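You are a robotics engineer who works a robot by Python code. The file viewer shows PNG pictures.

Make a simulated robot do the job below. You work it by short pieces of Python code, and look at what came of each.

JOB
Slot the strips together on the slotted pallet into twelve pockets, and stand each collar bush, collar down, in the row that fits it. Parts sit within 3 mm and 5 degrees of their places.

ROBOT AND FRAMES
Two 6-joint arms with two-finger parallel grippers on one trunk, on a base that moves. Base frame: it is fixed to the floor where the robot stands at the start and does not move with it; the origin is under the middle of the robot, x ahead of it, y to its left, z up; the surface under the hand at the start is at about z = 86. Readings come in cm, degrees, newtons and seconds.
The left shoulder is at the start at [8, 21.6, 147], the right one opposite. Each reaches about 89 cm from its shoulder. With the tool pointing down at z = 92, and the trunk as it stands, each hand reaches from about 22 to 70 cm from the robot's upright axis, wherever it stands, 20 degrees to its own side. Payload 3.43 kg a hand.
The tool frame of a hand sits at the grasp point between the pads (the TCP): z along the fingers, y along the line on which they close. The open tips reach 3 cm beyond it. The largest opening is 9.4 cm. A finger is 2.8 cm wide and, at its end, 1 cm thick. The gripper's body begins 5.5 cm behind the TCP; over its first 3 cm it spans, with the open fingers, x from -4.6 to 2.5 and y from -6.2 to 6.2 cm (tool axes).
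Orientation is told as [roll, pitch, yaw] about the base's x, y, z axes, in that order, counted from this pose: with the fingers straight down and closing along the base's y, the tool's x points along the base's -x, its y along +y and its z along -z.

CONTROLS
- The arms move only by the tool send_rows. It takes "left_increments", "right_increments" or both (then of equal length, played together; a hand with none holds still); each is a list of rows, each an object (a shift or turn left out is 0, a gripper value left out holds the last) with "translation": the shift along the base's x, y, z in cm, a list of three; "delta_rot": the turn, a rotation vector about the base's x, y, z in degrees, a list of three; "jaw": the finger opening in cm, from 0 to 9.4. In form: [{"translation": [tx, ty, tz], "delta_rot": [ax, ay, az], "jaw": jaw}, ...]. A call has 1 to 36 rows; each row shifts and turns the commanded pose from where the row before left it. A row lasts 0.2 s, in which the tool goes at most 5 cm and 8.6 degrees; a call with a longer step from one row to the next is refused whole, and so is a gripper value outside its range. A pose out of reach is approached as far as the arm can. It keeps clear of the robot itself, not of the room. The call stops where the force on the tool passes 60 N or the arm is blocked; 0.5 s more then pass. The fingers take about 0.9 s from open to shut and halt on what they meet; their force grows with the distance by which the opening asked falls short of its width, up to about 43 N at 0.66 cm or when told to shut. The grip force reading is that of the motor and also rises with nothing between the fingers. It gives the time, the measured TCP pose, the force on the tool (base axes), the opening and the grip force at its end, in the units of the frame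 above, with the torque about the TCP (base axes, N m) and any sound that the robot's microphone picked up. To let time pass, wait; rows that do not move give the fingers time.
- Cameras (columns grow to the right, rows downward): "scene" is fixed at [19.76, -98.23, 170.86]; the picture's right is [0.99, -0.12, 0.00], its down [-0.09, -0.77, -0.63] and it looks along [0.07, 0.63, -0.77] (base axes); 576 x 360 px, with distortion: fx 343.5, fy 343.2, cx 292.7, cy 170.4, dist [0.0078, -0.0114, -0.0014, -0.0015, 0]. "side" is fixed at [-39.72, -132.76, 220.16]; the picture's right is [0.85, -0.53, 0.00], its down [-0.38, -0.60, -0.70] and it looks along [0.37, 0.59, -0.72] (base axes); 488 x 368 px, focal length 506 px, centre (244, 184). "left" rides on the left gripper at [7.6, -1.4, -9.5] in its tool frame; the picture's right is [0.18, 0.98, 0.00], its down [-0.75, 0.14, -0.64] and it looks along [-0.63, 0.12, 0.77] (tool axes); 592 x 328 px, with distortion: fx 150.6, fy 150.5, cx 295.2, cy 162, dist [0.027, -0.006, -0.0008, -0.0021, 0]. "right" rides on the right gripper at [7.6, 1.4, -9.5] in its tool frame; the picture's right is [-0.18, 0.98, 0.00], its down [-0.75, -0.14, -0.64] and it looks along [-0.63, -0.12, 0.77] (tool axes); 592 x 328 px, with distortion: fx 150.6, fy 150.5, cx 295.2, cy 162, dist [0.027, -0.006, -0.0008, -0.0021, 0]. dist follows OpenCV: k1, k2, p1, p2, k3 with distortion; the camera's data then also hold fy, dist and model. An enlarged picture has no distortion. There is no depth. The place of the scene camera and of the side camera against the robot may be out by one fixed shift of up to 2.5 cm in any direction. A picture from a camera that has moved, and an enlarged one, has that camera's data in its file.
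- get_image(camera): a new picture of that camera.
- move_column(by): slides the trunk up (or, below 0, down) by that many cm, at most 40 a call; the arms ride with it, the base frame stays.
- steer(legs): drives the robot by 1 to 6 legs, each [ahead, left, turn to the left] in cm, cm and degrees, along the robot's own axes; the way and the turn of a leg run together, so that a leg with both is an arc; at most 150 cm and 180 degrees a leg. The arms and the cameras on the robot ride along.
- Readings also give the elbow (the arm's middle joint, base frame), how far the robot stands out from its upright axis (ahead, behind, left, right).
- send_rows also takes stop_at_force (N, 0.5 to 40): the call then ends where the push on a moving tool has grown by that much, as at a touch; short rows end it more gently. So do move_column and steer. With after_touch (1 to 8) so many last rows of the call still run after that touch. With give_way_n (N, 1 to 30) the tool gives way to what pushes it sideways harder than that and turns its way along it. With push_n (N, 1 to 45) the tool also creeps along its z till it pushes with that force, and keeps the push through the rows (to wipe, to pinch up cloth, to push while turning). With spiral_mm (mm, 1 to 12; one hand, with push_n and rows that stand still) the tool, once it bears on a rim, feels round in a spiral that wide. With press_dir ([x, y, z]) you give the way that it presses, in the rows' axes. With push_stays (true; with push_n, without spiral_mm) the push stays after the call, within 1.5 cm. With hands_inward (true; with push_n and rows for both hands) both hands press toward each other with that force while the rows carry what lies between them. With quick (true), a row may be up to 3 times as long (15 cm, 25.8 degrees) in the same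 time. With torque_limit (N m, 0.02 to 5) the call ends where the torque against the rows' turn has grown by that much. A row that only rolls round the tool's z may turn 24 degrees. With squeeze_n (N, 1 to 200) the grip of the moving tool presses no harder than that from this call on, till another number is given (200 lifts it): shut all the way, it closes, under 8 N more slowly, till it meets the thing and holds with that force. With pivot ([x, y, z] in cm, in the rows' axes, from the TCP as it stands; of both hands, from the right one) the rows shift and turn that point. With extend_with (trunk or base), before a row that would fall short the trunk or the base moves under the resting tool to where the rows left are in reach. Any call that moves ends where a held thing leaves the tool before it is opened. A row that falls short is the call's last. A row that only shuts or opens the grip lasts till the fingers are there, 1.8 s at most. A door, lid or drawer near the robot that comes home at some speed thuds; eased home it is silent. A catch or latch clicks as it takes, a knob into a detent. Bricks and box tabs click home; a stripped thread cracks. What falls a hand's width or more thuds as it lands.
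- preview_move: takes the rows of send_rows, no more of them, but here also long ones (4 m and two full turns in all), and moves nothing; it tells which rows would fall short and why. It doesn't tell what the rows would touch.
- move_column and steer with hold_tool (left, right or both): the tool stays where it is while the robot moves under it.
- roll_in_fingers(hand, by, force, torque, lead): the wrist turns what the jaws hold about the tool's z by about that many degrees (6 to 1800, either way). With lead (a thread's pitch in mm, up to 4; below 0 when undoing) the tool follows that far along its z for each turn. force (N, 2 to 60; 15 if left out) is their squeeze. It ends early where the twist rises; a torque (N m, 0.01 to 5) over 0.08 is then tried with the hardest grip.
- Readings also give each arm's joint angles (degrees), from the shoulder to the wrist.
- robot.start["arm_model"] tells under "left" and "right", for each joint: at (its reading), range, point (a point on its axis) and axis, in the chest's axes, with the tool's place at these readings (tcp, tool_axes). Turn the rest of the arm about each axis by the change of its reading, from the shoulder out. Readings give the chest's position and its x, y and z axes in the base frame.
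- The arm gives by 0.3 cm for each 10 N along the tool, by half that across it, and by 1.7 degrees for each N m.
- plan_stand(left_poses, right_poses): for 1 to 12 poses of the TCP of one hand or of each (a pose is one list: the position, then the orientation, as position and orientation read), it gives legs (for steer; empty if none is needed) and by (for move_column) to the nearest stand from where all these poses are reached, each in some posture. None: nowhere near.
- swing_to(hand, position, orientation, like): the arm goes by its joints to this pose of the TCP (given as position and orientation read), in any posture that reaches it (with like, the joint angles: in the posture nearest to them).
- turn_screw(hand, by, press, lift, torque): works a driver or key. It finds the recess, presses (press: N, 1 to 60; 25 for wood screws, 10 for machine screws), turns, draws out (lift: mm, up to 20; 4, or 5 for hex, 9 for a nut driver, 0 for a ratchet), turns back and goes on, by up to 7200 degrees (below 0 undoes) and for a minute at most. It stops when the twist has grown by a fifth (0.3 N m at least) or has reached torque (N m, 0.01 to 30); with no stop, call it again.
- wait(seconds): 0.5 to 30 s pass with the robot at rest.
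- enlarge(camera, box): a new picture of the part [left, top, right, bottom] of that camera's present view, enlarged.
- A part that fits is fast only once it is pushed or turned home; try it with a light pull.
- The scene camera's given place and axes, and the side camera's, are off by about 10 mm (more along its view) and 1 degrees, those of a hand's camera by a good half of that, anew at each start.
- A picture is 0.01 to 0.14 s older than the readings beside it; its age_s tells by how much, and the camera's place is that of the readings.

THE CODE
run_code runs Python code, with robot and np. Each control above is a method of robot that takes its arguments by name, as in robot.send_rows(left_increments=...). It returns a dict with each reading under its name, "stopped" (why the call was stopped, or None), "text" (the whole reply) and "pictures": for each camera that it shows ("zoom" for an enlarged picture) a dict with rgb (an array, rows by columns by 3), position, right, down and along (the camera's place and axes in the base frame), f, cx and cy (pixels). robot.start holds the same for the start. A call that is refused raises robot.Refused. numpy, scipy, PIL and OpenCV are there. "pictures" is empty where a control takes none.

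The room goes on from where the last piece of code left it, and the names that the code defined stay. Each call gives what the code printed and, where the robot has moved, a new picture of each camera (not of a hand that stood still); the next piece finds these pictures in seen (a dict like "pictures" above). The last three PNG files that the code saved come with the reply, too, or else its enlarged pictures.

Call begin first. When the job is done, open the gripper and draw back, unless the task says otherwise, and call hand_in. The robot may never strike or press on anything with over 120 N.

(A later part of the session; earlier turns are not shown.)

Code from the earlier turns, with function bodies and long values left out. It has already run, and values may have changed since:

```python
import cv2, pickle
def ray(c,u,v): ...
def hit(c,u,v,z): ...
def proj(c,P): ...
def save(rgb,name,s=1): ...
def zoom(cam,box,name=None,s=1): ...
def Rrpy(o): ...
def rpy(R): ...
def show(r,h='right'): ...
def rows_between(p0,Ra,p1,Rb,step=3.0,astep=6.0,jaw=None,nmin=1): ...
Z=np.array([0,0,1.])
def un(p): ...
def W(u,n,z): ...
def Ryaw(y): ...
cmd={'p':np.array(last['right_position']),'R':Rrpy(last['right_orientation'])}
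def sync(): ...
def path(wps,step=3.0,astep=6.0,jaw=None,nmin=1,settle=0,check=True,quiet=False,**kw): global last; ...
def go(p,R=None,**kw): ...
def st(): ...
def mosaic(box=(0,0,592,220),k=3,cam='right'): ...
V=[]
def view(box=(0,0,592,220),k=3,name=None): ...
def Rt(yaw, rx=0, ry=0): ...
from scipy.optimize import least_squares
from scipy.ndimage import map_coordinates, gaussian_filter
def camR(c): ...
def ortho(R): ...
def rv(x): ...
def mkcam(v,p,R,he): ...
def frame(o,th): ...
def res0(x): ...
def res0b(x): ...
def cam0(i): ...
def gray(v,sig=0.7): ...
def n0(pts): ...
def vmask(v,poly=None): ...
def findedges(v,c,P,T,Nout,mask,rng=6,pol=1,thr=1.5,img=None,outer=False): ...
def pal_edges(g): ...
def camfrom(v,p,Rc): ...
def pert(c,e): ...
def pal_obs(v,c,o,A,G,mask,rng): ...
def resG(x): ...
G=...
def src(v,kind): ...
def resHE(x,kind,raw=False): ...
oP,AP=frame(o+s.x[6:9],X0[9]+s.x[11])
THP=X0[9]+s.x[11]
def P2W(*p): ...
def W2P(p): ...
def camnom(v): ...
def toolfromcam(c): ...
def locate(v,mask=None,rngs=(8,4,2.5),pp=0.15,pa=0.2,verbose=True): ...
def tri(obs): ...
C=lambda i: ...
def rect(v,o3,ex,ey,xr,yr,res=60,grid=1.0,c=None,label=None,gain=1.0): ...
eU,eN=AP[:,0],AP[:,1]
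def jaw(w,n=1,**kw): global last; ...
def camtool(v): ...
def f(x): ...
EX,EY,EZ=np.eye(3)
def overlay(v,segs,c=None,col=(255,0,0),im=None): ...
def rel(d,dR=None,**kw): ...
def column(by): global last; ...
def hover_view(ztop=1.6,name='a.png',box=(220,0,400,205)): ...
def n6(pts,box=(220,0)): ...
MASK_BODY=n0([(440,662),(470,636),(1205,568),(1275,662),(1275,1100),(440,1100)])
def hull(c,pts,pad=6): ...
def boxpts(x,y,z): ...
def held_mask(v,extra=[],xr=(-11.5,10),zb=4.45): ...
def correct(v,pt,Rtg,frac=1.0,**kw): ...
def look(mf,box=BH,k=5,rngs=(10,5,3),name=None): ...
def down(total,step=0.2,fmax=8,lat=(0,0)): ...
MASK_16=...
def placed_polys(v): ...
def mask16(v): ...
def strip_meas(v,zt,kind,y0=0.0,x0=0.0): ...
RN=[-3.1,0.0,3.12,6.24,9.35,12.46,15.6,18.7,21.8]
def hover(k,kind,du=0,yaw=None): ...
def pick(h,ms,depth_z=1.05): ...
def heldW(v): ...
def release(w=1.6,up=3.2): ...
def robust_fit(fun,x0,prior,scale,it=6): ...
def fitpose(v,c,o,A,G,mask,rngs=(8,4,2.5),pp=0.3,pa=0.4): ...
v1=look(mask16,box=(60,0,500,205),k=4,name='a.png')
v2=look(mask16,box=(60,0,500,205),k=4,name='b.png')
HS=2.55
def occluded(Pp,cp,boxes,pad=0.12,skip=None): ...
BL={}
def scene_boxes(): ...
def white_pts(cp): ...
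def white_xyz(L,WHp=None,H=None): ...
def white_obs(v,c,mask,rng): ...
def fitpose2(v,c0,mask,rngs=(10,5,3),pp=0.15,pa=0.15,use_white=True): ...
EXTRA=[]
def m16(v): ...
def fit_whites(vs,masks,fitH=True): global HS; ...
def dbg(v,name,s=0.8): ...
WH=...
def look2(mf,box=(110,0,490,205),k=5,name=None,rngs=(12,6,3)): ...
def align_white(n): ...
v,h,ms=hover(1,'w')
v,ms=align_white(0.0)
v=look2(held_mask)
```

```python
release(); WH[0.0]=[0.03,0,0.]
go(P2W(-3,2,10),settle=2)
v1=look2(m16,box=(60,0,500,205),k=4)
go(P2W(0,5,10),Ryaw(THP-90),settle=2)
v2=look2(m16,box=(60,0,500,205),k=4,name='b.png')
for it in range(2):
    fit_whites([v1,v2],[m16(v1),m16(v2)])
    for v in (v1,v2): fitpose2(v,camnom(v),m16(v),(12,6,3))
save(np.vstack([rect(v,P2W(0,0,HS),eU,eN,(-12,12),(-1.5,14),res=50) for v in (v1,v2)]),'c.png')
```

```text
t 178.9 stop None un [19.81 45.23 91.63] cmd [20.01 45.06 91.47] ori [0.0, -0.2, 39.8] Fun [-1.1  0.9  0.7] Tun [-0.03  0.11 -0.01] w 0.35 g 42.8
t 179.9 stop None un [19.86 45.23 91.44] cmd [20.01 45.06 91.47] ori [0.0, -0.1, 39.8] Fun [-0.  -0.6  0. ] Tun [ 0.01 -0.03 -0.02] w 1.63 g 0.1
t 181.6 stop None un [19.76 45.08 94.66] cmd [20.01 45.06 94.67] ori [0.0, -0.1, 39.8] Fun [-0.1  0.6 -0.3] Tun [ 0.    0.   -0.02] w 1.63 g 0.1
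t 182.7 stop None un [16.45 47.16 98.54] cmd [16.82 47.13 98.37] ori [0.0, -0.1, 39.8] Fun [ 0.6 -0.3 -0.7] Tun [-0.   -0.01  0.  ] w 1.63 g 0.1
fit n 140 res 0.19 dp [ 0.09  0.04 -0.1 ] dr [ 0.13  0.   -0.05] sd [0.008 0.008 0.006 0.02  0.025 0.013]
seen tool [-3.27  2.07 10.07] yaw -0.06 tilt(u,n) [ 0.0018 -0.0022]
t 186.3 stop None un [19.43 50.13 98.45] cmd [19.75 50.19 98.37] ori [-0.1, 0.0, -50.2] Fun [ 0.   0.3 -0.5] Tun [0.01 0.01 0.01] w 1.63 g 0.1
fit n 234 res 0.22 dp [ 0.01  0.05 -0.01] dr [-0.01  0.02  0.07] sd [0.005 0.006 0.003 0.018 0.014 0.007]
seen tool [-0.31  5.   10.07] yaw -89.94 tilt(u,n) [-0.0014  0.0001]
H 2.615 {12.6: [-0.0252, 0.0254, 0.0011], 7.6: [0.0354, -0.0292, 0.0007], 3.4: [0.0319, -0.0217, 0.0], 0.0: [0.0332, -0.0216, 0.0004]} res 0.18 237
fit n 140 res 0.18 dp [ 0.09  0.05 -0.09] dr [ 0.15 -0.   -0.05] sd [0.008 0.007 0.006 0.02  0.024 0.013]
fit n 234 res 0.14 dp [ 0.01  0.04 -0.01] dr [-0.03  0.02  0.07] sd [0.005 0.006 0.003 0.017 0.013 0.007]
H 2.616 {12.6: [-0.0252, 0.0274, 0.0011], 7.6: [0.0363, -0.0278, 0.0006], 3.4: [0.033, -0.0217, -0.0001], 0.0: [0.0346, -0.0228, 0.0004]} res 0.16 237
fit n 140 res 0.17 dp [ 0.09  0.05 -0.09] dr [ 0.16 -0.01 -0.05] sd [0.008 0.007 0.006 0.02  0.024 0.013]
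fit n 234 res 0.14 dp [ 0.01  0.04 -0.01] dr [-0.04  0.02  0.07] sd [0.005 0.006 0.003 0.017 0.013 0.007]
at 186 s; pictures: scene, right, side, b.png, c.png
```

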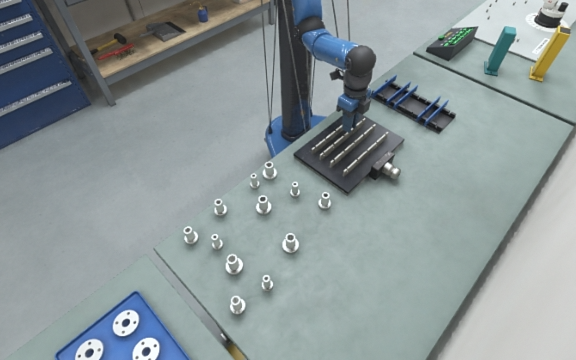

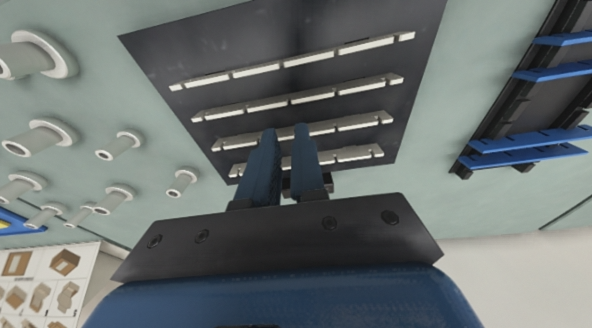

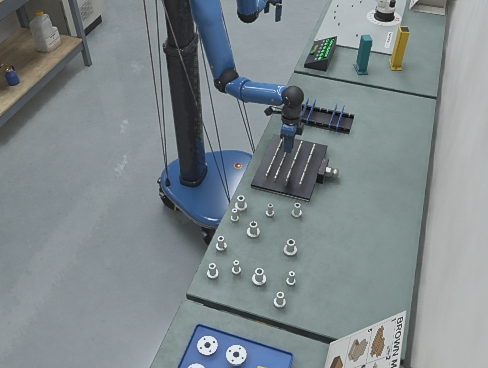

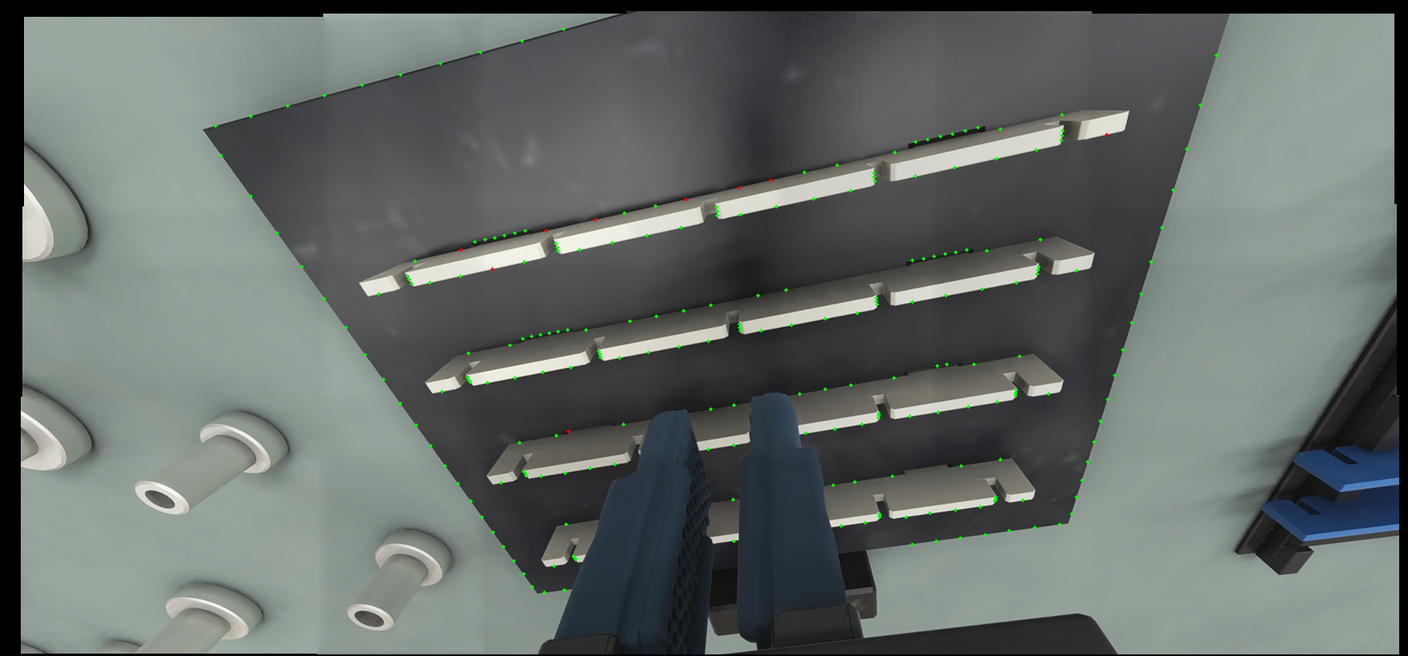

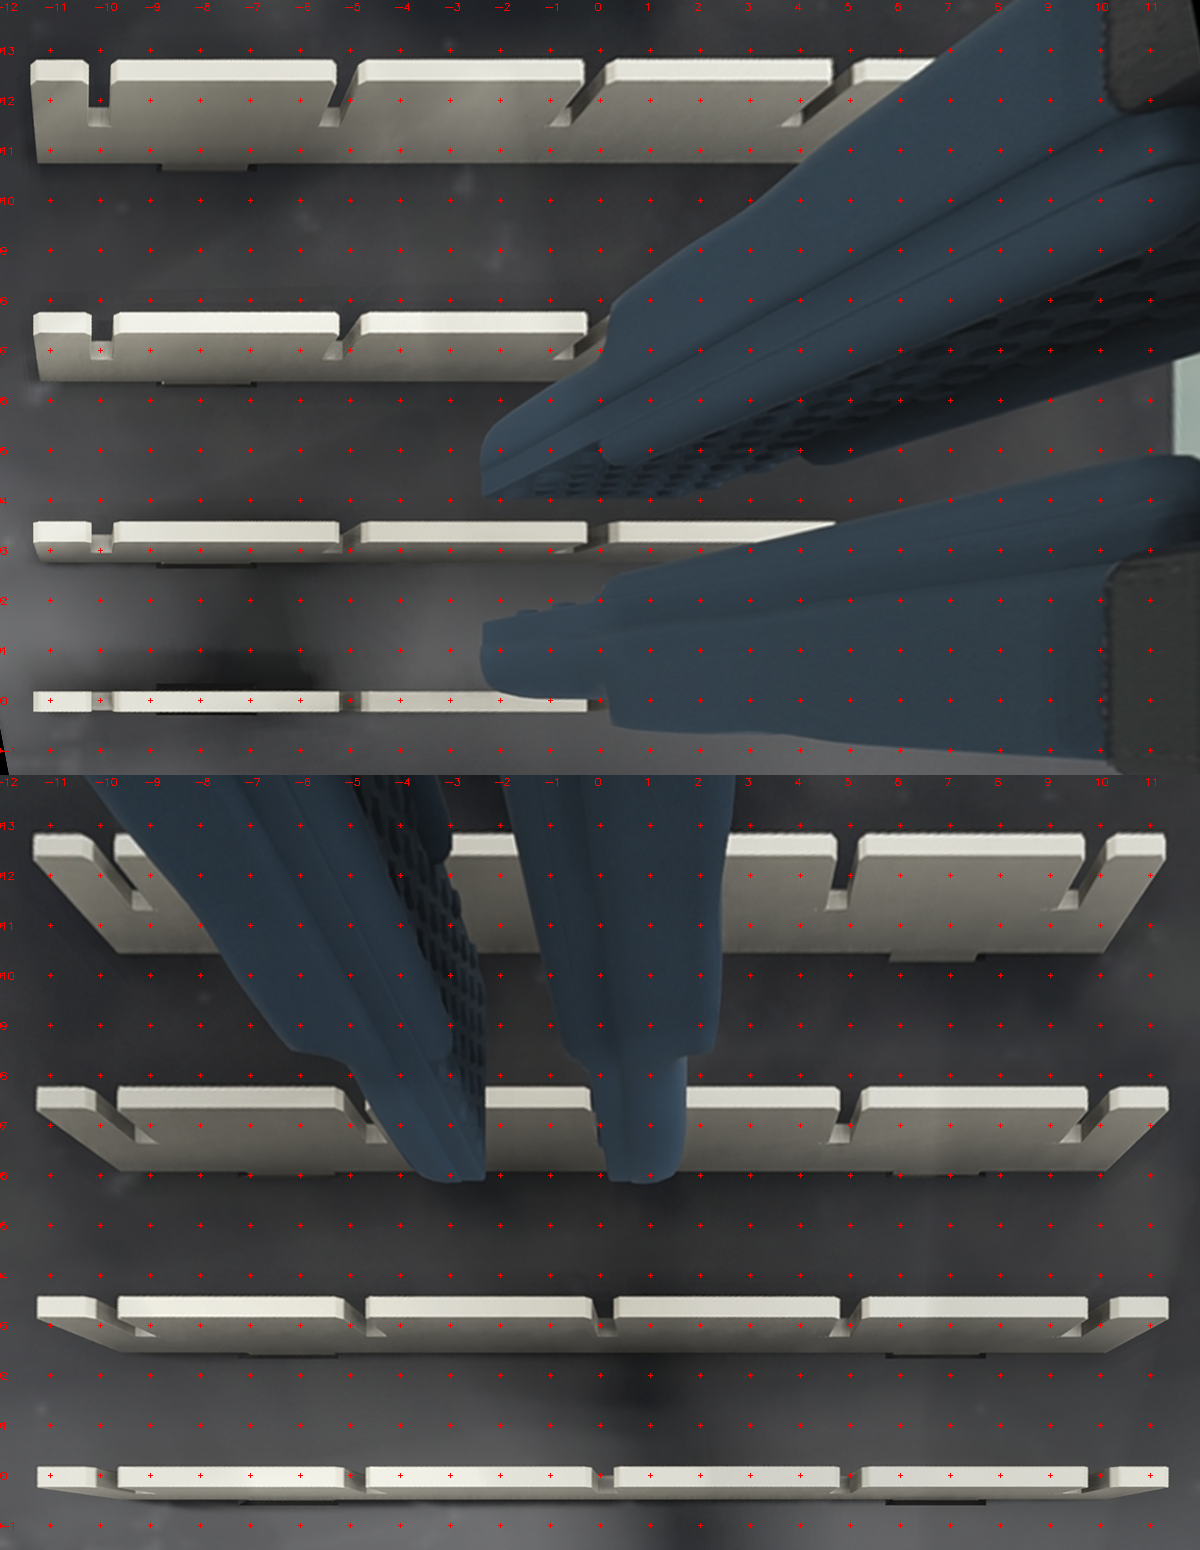

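```python
vs=[v1,v2]
obs=[]
for v in vs:
    c=v['c']; m=m16(v); L,Q,n=white_obs(v,c,m,3)
    idx,Q1,n1=pal_obs(v,c,oP,AP,G,m,3); Pp=pal_edges(G)[0]; k=~occluded(Pp[idx],W2P(c['position']),scene_boxes(),pad=0.13)
    obs.append((L,Q,n,oP+Pp[idx[k]]@AP.T,Q1[k],n1[k]))
def f(x):
    out=[]
    for j,(v,(L,Q,n,P1,Q1,n1)) in enumerate(zip(vs,obs)):
        c=pert(v['c'],x[17+6*j:23+6*j]); L=L.copy(); ce=L[:,4]<0
        us=np.round(L[:,1]/5)*5; L[ce,1]=us[ce]*(1+x[2])+np.sign(L[ce,1]-us[ce])*(0.23+x[3]); L[ce,4]+=x[4]
        out.append(np.sum((proj(c,oP+white_xyz(L,x[5:17].reshape(-1,3),2.5+x[0])@AP.T)-Q)*n,1)+x[1]); out.append(np.sum((proj(c,P1)-Q1)*n1,1))
    return np.concatenate(out)
x,r,sd=robust_fit(f,np.zeros(29),[.2,1,.01,.05,.05]+[.2,.2,.01]*4+[.1]*12,0.6,10); print(x.round(3),sd.round(3)[:5],np.median(abs(r)))
save(rect(v2,P2W(0,7.4,0),eU,Z,(3,12),(-.5,3.2),res=150,grid=.5),'a.png')
```

```text
[ 0.026  0.475 -0.001  0.     0.083 -0.023  0.085  0.     0.041  0.006  0.     0.043 -0.008 -0.     0.044 -0.021  0.     0.034  0.017  0.019 -0.008
  0.065 -0.034  0.007  0.013 -0.005 -0.025  0.012  0.003] [0.026 0.086 0.001 0.004 0.027] 0.09283895427783755
at 186 s; pictures: a.png
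```

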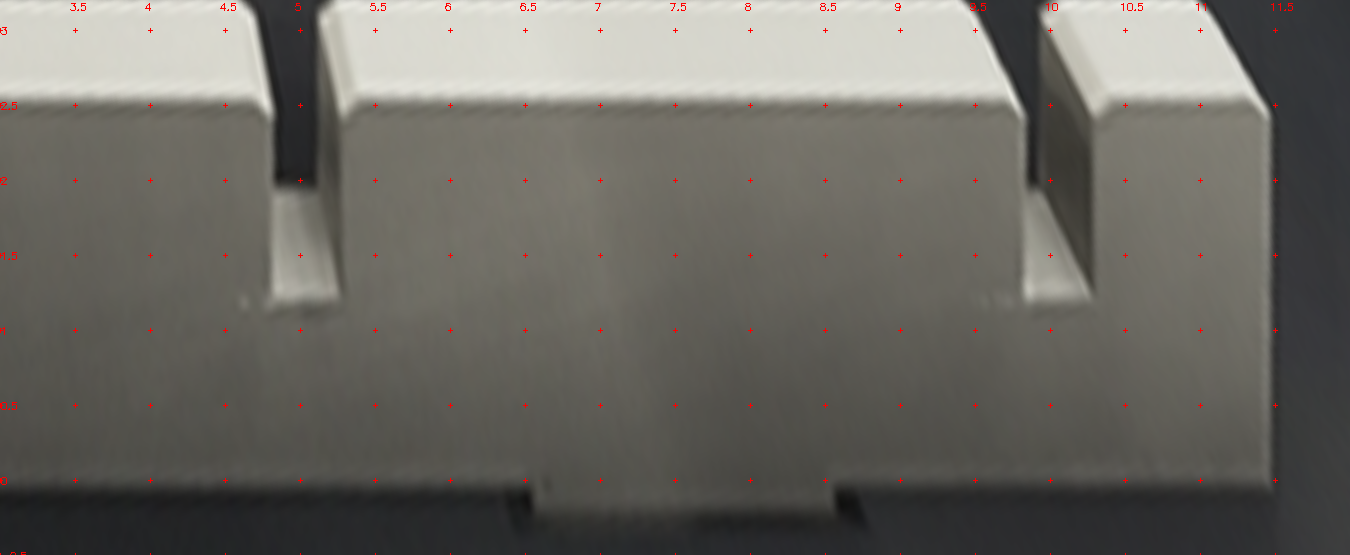

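```python
HS=2.52
for k,p in zip(WH,x[5:17].reshape(-1,3)): WH[k]=list(p)
_white_obs=white_obs
def white_obs(v,c,mask,rng):
    L,Q,n=_white_obs(v,c,mask,rng); L=L.copy(); L[L[:,4]<0,4]=-0.03
    return L,Q-0.47*n,n
import inspect
def strip_meas(v,zt,kind,y0=0.0,x0=0.0):
    c=camtool(v); rgb=v['rgb'].astype(np.float32)
    img=gaussian_filter(rgb[...,0] if kind=='w' else rgb[...,2]-0.8*rgb[...,0],0.7); gray(v)
    xs=np.r_[np.arange(2.6,4.4,.2),np.arange(5.7,8.0,.2)] if kind=='w' else np.arange(2.6,6.6,.15)
    P=np.array([[x,y0-0.2,zt] for x in xs]); 
    idx,Q,n=findedges(v,c,P,np.tile(EX,(len(P),1)),np.tile(-EY,(len(P),1)),v['_valid'],rng=int(0.3*v['f']/11),pol=-1,thr=6,img=img)
    H=np.array([hit(c,*q,zt) for q in Q]); 
    s=least_squares(lambda a:a[0]+a[1]*H[:,0]-H[:,1],[y0-.2,0],loss='cauchy',f_scale=0.01); y=s.x[0]+0.2; sl=s.x[1]
    xe=5.23+x0 if kind=='w' else 6.9+x0; sg=-1 if kind=='w' else 1; ze=zt+0.1 if kind=='w' else zt
    P=np.array([[xe,y+sl*xe+d,ze] for d in (-.14,-.1,-.06,-.02)])
    idx,Q,n=findedges(v,c,P,np.tile(EY,(4,1)),np.tile(sg*EX,(4,1)),v['_valid'],rng=int(0.4*v['f']/11),pol=-1,thr=4,img=img)
    x=np.median([hit(c,*q,ze)[0] for q in Q])-xe+x0 if len(Q) else np.nan
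    print('strip in tool: x %.3f y %.3f y@6 %.3f yaw %.2f (n=%d, mad %.3f)'%(x,y,y+6*sl,np.degrees(sl),len(H),np.median(abs(s.fun))))
    return x,y,sl
def hover(k,kind,du=0,yaw=None):
    yaw=THP if yaw is None else yaw
    q=W2P(cmd['p']); ymid=(rpy(cmd['R'])[2]+yaw)/2
    path([(P2W(q[0],q[1],9.5),None),(P2W(33.2+du,RN[k],9.5),Ryaw(yaw))],step=2.5,quiet=True)
    go(P2W(33.2+du,RN[k],5.6),step=1,settle=3)
    v=view((220,0,400,205),k=6); v['c']=camnom(v)
    h=0.5*(W2P(toolfromcam(v['c'])[0])[2]+5.7)-1.7; print('h',round(h,2))
    save(np.vstack([rect(v,np.array([0,0,h]),-EX,EY,(-9,10),(-2,4.5),res=70,c=camtool(v)),rect(v,np.array([0,0.2,h]),-EX,-EZ,(-9,10),(-3.5,0.8),res=70,c=camtool(v))]),'a.png')
    return v,h,strip_meas(v,h,kind)
v,h,ms=hover(6,'b',du=-0.8)
```

```text
t 191.8 stop None un [51.74 61.45 93.97] cmd [51.93 61.46 93.97] ori [0.1, -0.1, 39.8] Fun [ 0.3 -0.8 -0.3] Tun [-0.02  0.04  0.01] w 1.63 g 0.0
h 3.95
strip in tool: x 0.030 y -0.081 y@6 -0.084 yaw -0.02 (n=27, mad 0.001)
at 192 s; pictures: scene, right, side, a.png
```

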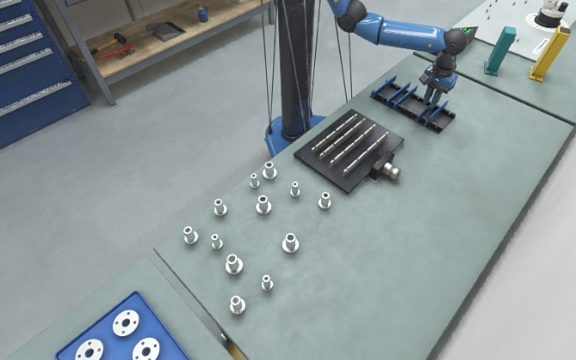

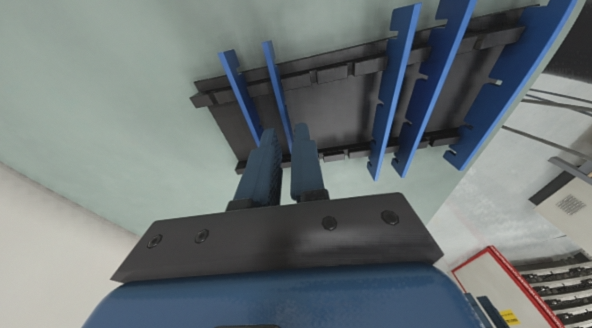

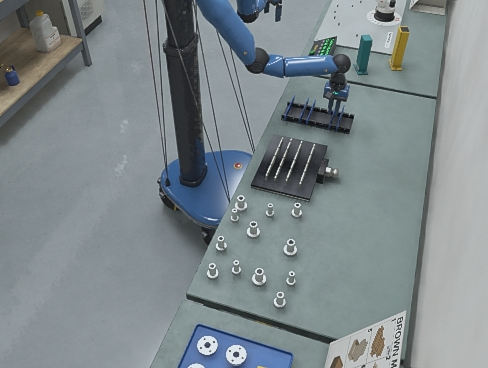

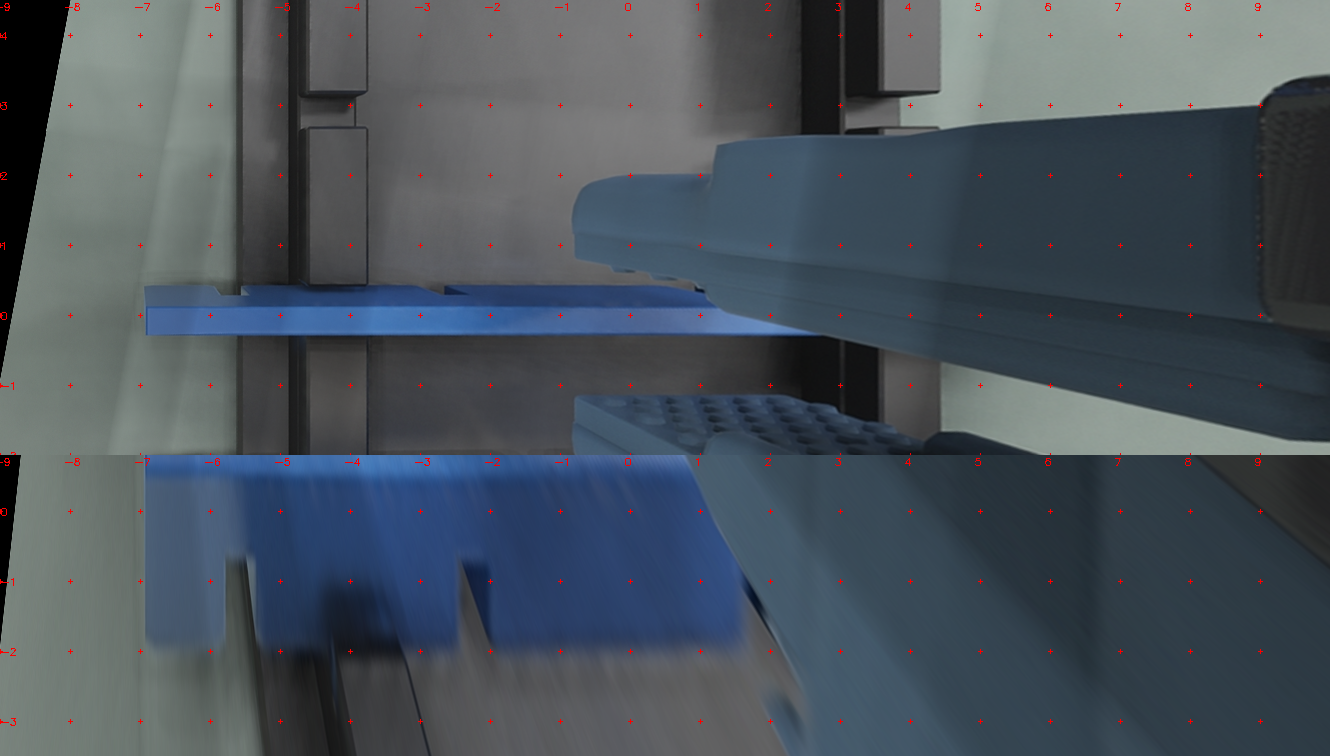

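```python
YB=THP-90
def heldB(v): return held_mask(v,xr=(-8.6,7.1),zb=3.7)
def align_blue(uc):
    q=W2P(cmd['p'])
    path([(P2W(q[0],q[1],9.5),None),(P2W(22,max(q[1],5.5),9.5),Ryaw((rpy(cmd['R'])[2]+YB)/2)),(P2W(uc+0.25,5.5,9.5),Ryaw(YB))],step=2.5,astep=5,quiet=True)
    go(P2W(uc+0.25,5.5,6.6),step=1,settle=3)
    v=look2(heldB); x,y,sl=strip_meas(v,1.0,'b')
    tg=[uc+0.025-(y*0.3),5.53+x,5.4]
    correct(v,tg,Ryaw(YB+np.degrees(sl)))
    v=look2(heldB,name='a.png'); print('target',np.round(tg,2))
    save(np.vstack([rect(v,np.array([0,0,1.0]),-EX,EY,(-8.5,0),(-1,1.5),res=120,c=camtool(v),grid=0.5),rect(v,np.array([0,0.2,0]),-EX,-EZ,(-8.5,0),(-4.2,-0.5),res=120,c=camtool(v),grid=0.5)]),'c.png')
    return v,tg
pick(h,ms)
v,tg=align_blue(0)
zoom('scene',[305,105,405,175],'b.png',2)
```

```text
t 194.2 stop None un [51.85 61.45 91.05] cmd [51.9  61.54 91.06] ori [0.1, -0.1, 39.8] Fun [-0.2 -0.1  0.3] Tun [0.   0.01 0.  ] w 1.63 g 0.1
t 195.3 stop None un [51.87 61.43 91.05] cmd [51.9  61.54 91.06] ori [0.1, -0.1, 39.7] Fun [-0.5 -0.8  1.3] Tun [ 0.05 -0.03 -0.03] w 0.3 g 42.9
t 196.5 stop None un [51.78 61.66 92.36] cmd [51.9  61.54 92.26] ori [0.1, -0.1, 39.8] Fun [ 0.1 -0.  -1.7] Tun [-0.02 -0.01 -0.02] w 0.3 g 42.8
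t 197.7 stop None un [51.62 61.6  98.2 ] cmd [51.9  61.54 98.26] ori [0.0, -0.1, 39.8] Fun [-0.1  0.6 -0.1] Tun [-0.01  0.02  0.02] w 0.3 g 43.0
t 203.5 stop None un [19.94 50.56 95.04] cmd [19.99 50.7  94.97] ori [-0.2, -0.2, -50.2] Fun [ 0.  -0.8  0.6] Tun [-0.01 -0.02  0.01] w 0.3 g 43.4
fit n 208 res 0.22 dp [-0.04  0.02 -0.12] dr [ 0.05  0.02 -0.12] sd [0.003 0.003 0.002 0.011 0.009 0.005]
seen tool [0.14 5.37 6.55] yaw -90.14 tilt(u,n) [-0.0031  0.0027]
strip in tool: x 0.078 y -0.017 y@6 -0.025 yaw -0.07 (n=27, mad 0.001)
corr [-0.11  0.24 -1.15] [0.15 0.18 0.07]
t 204.8 stop None un [19.62 50.81 93.79] cmd [19.88 50.93 93.81] ori [-0.2, -0.2, -50.2] Fun [-1.4 -0.5  0.5] Tun [-0.01  0.03  0.02] w 0.3 g 42.9
fit n 197 res 0.61 dp [ 0.06 -0.03 -0.04] dr [ 0.01  0.03 -0.11] sd [0.003 0.004 0.003 0.013 0.011 0.007]
seen tool [-0.07  5.58  5.38] yaw -90.13 tilt(u,n) [-0.003   0.0033]
target [0.03 5.61 5.4 ]
at 205 s; pictures: scene, right, side, a.png, c.png, b.png
```

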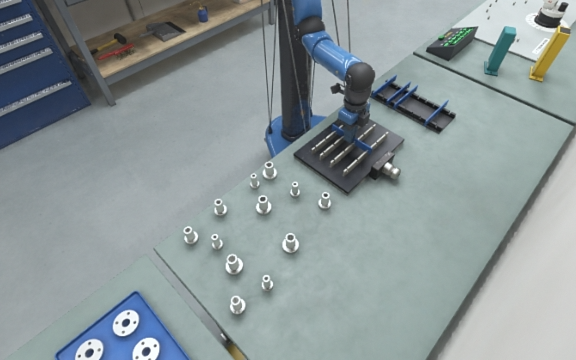

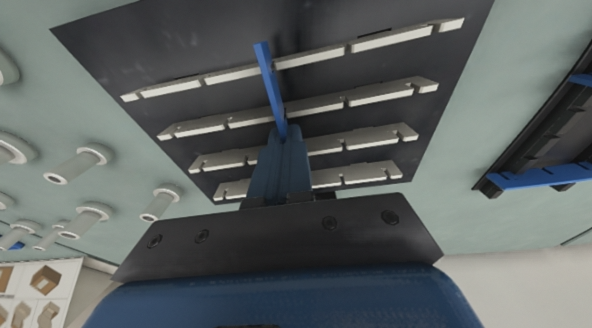

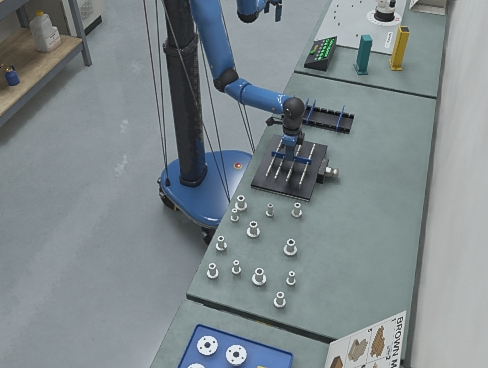

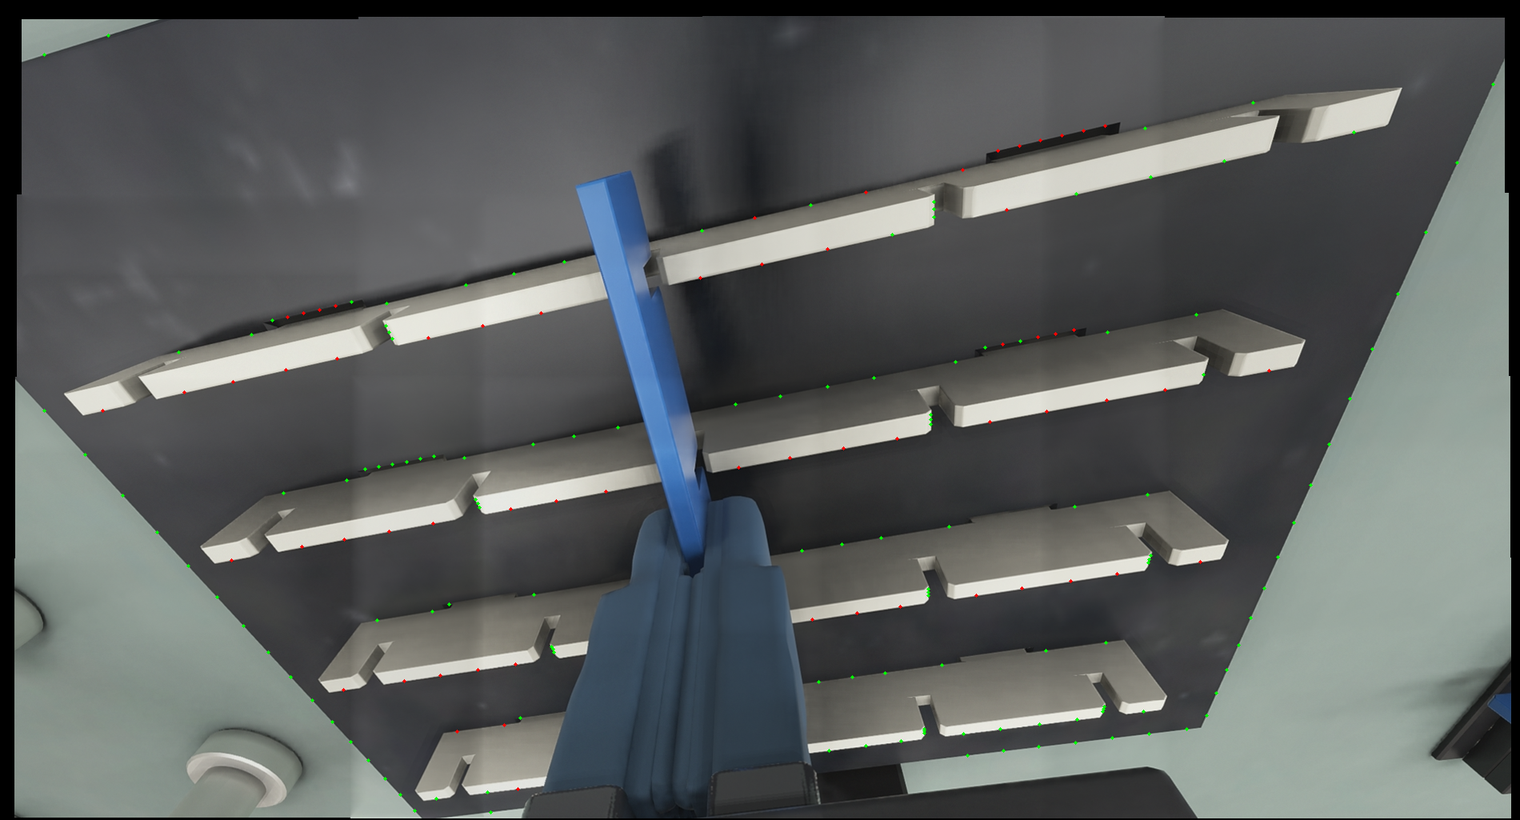

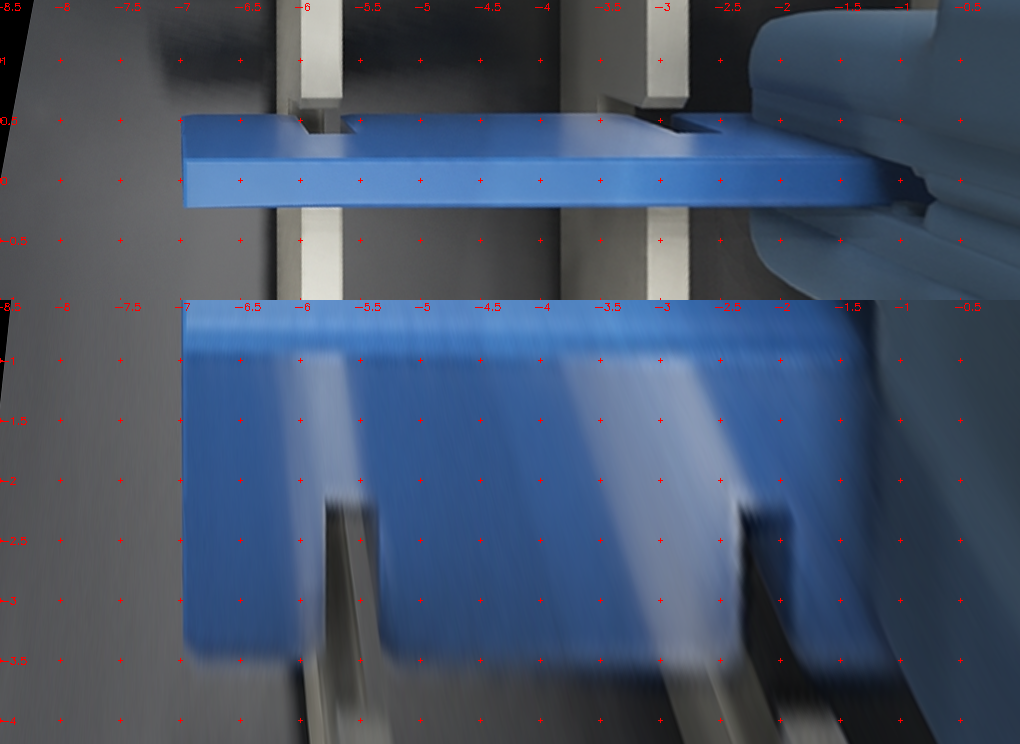

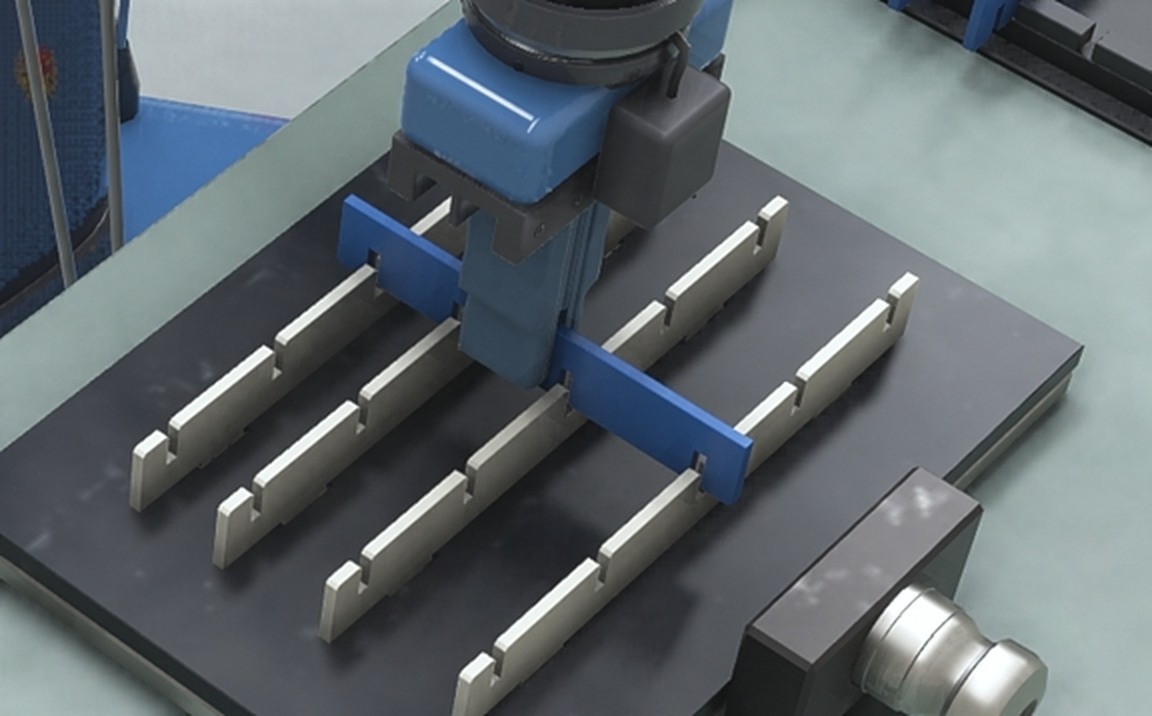

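```python
down(2.5,0.25,10,lat=(0.11,0.02))
v=look2(heldB); strip_meas(v,1.0,'b')
zoom('scene',[305,105,405,175],'b.png',2)
```

```text
t 206.0 stop None un [19.81 50.85 93.61] cmd [19.99 50.96 93.56] ori [-0.2, -0.2, -50.2] Fun [ 0.5  0.  -0.1] Tun [ 0.01 -0.03 -0.01] w 0.3 g 43.1
t 207.2 stop None un [19.7  50.86 93.45] cmd [19.99 50.96 93.31] ori [0.0, 0.2, -50.3] Fun [ 0.1 -0.6 -0.8] Tun [-0.02 -0.02  0.02] w 0.3 g 43.5
t 208.4 stop None un [19.71 50.79 93.02] cmd [19.99 50.96 93.06] ori [0.0, 0.2, -50.3] Fun [-0.1 -0.2 -0.3] Tun [0.02 0.01 0.04] w 0.3 g 42.6
t 209.6 stop None un [19.79 50.87 92.84] cmd [19.99 50.96 92.81] ori [0.0, 0.2, -50.3] Fun [-0.1 -0.1 -0.8] Tun [ 0.02  0.01 -0.03] w 0.3 g 43.2
t 210.8 stop None un [19.68 50.92 92.61] cmd [19.99 50.96 92.56] ori [0.0, 0.2, -50.3] Fun [-0.2 -0.3 -1.3] Tun [ 0.    0.   -0.01] w 0.3 g 43.1
t 212.0 stop None un [19.64 50.89 92.37] cmd [19.99 50.96 92.31] ori [0.0, 0.2, -50.3] Fun [-0.3 -0.6  1.8] Tun [0.   0.   0.01] w 0.3 g 43.4
t 213.2 stop None un [19.8  50.84 92.23] cmd [19.99 50.96 92.06] ori [0.0, 0.3, -50.3] Fun [ 0.4 -1.4  0.1] Tun [0.04 0.01 0.01] w 0.3 g 43.8
t 214.4 stop None un [19.73 50.88 92.02] cmd [19.99 50.96 91.81] ori [0.0, 0.3, -50.3] Fun [0.5 0.2 0.3] Tun [ 0.06 -0.    0.03] w 0.3 g 43.0
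t 215.6 stop None un [19.68 50.86 91.87] cmd [19.99 50.96 91.56] ori [0.0, 0.2, -50.3] Fun [ 0.3 -0.1  0.6] Tun [ 0.01 -0.02  0.04] w 0.3 g 42.6
t 216.8 stop None un [19.69 50.85 91.84] cmd [19.99 50.96 91.31] ori [0.1, 0.0, -50.3] Fun [-0.7 -4.5  5.3] Tun [-0.06  0.03 -0.03] w 0.3 g 42.3
fit n 85 res 0.27 dp [ 0.09 -0.07 -0.05] dr [ 0.03 -0.02  0.02] sd [0.004 0.005 0.004 0.021 0.015 0.01 ]
seen tool [0.04 5.59 3.43] yaw -90.1 tilt(u,n) [ 0.0014 -0.0004]
strip in tool: x 0.078 y -0.018 y@6 -0.026 yaw -0.08 (n=27, mad 0.001)
at 217 s; pictures: scene, right, side, b.png
```

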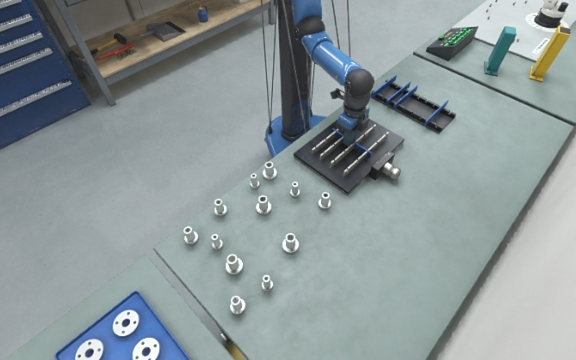

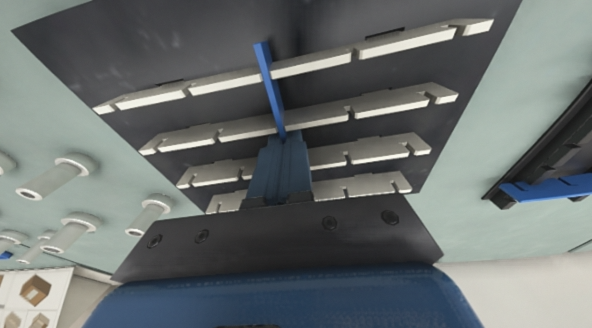

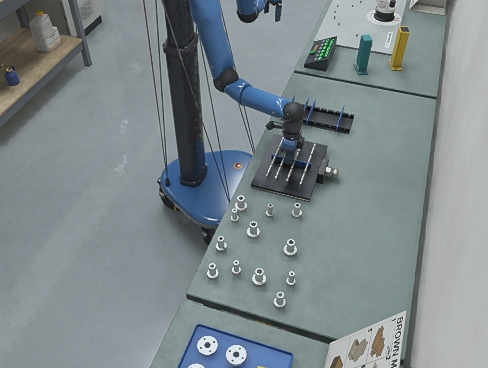

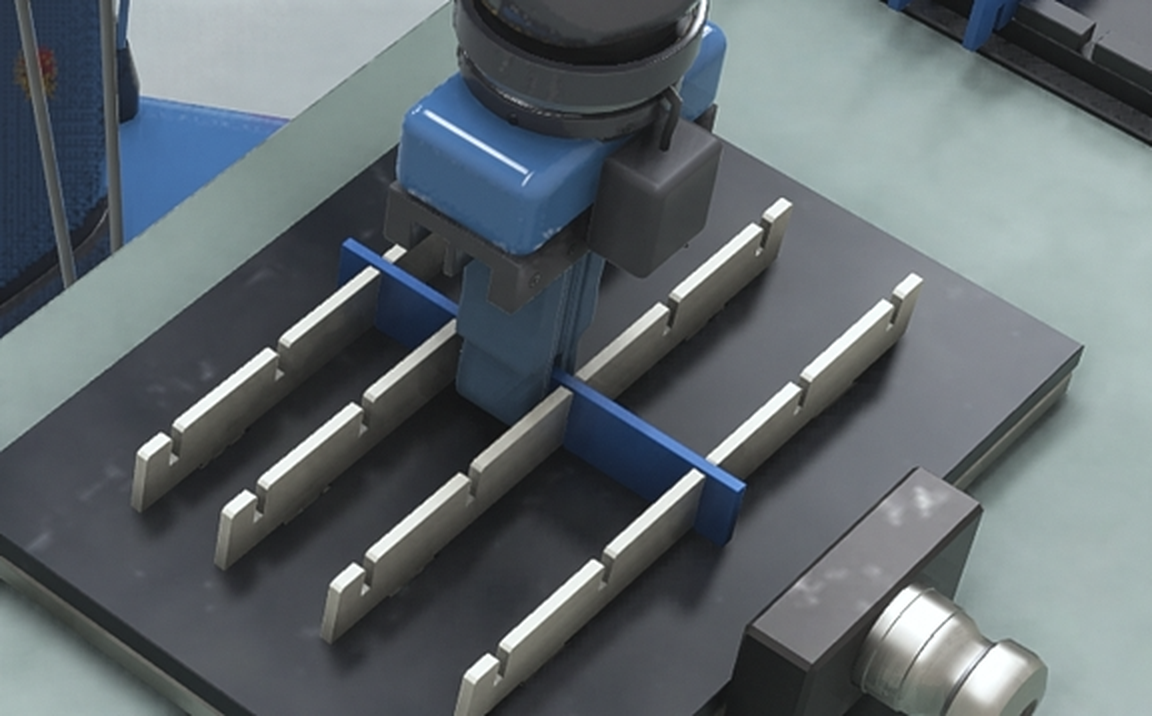

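```python
release(); BL[0]=1
def remeasure(u=0,name='a.png'):
    go(P2W(u,5,10),Ryaw(YB),settle=3)
    v=view((60,0,500,205),k=4); m=m16(v)
    fitpose2(v,camnom(v),m,(12,6,3),use_white=False)
    for it in range(2):
        fit_whites([v],[m],fitH=False)
    fitpose2(v,camnom(v),m,(12,6,3)); dbg(v,name); return v
v=remeasure()
save(rect(v,P2W(0,0,2.5),eU,eN,(-12,12),(-2,15),res=55),'c.png')
```

```text
t 217.4 stop None un [19.69 50.85 91.84] cmd [19.99 50.87 91.48] ori [0.1, 0.0, -50.3] Fun [ 0.7 -1.8  1.9] Tun [-0.09  0.01 -0.01] w 0.3 g 42.8
t 218.3 stop None un [19.77 50.75 91.58] cmd [19.99 50.87 91.48] ori [0.1, 0.0, -50.3] Fun [ 0.3 -0.3  0.2] Tun [-0.01  0.02  0.  ] w 1.59 g 0.1
t 220.0 stop None un [19.72 50.72 94.82] cmd [19.99 50.87 94.68] ori [0.1, 0.0, -50.3] Fun [0.3 0.5 0.6] Tun [-0.01  0.   -0.03] w 1.59 g 0.0
t 221.1 stop None un [19.6  50.15 98.72] cmd [19.75 50.19 98.37] ori [0.1, 0.0, -50.3] Fun [0.5 0.2 0.2] Tun [ 0.03 -0.   -0.02] w 1.59 g 0.0
fit n 85 res 0.03 dp [ 0.08  0.09 -0.04] dr [-0.04 -0.01 -0.  ] sd [0.016 0.016 0.005 0.036 0.028 0.01 ]
H 2.52 {12.6: [0.0273, 0.0929, 0.0009], 7.6: [0.0312, 0.0697, -0.0], 3.4: [0.0351, 0.0477, -0.0001], 0.0: [0.0341, 0.0334, -0.0001]} res 0.18 139
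H 2.52 {12.6: [0.0277, 0.0923, 0.001], 7.6: [0.0311, 0.0693, -0.0001], 3.4: [0.0349, 0.0476, -0.0001], 0.0: [0.034, 0.0335, -0.0001]} res 0.21 139
fit n 224 res 0.13 dp [ 0.07  0.1  -0.03] dr [-0. -0.  0.] sd [0.006 0.007 0.003 0.018 0.014 0.007]
at 221 s; pictures: scene, right, side, a.png, c.png
```

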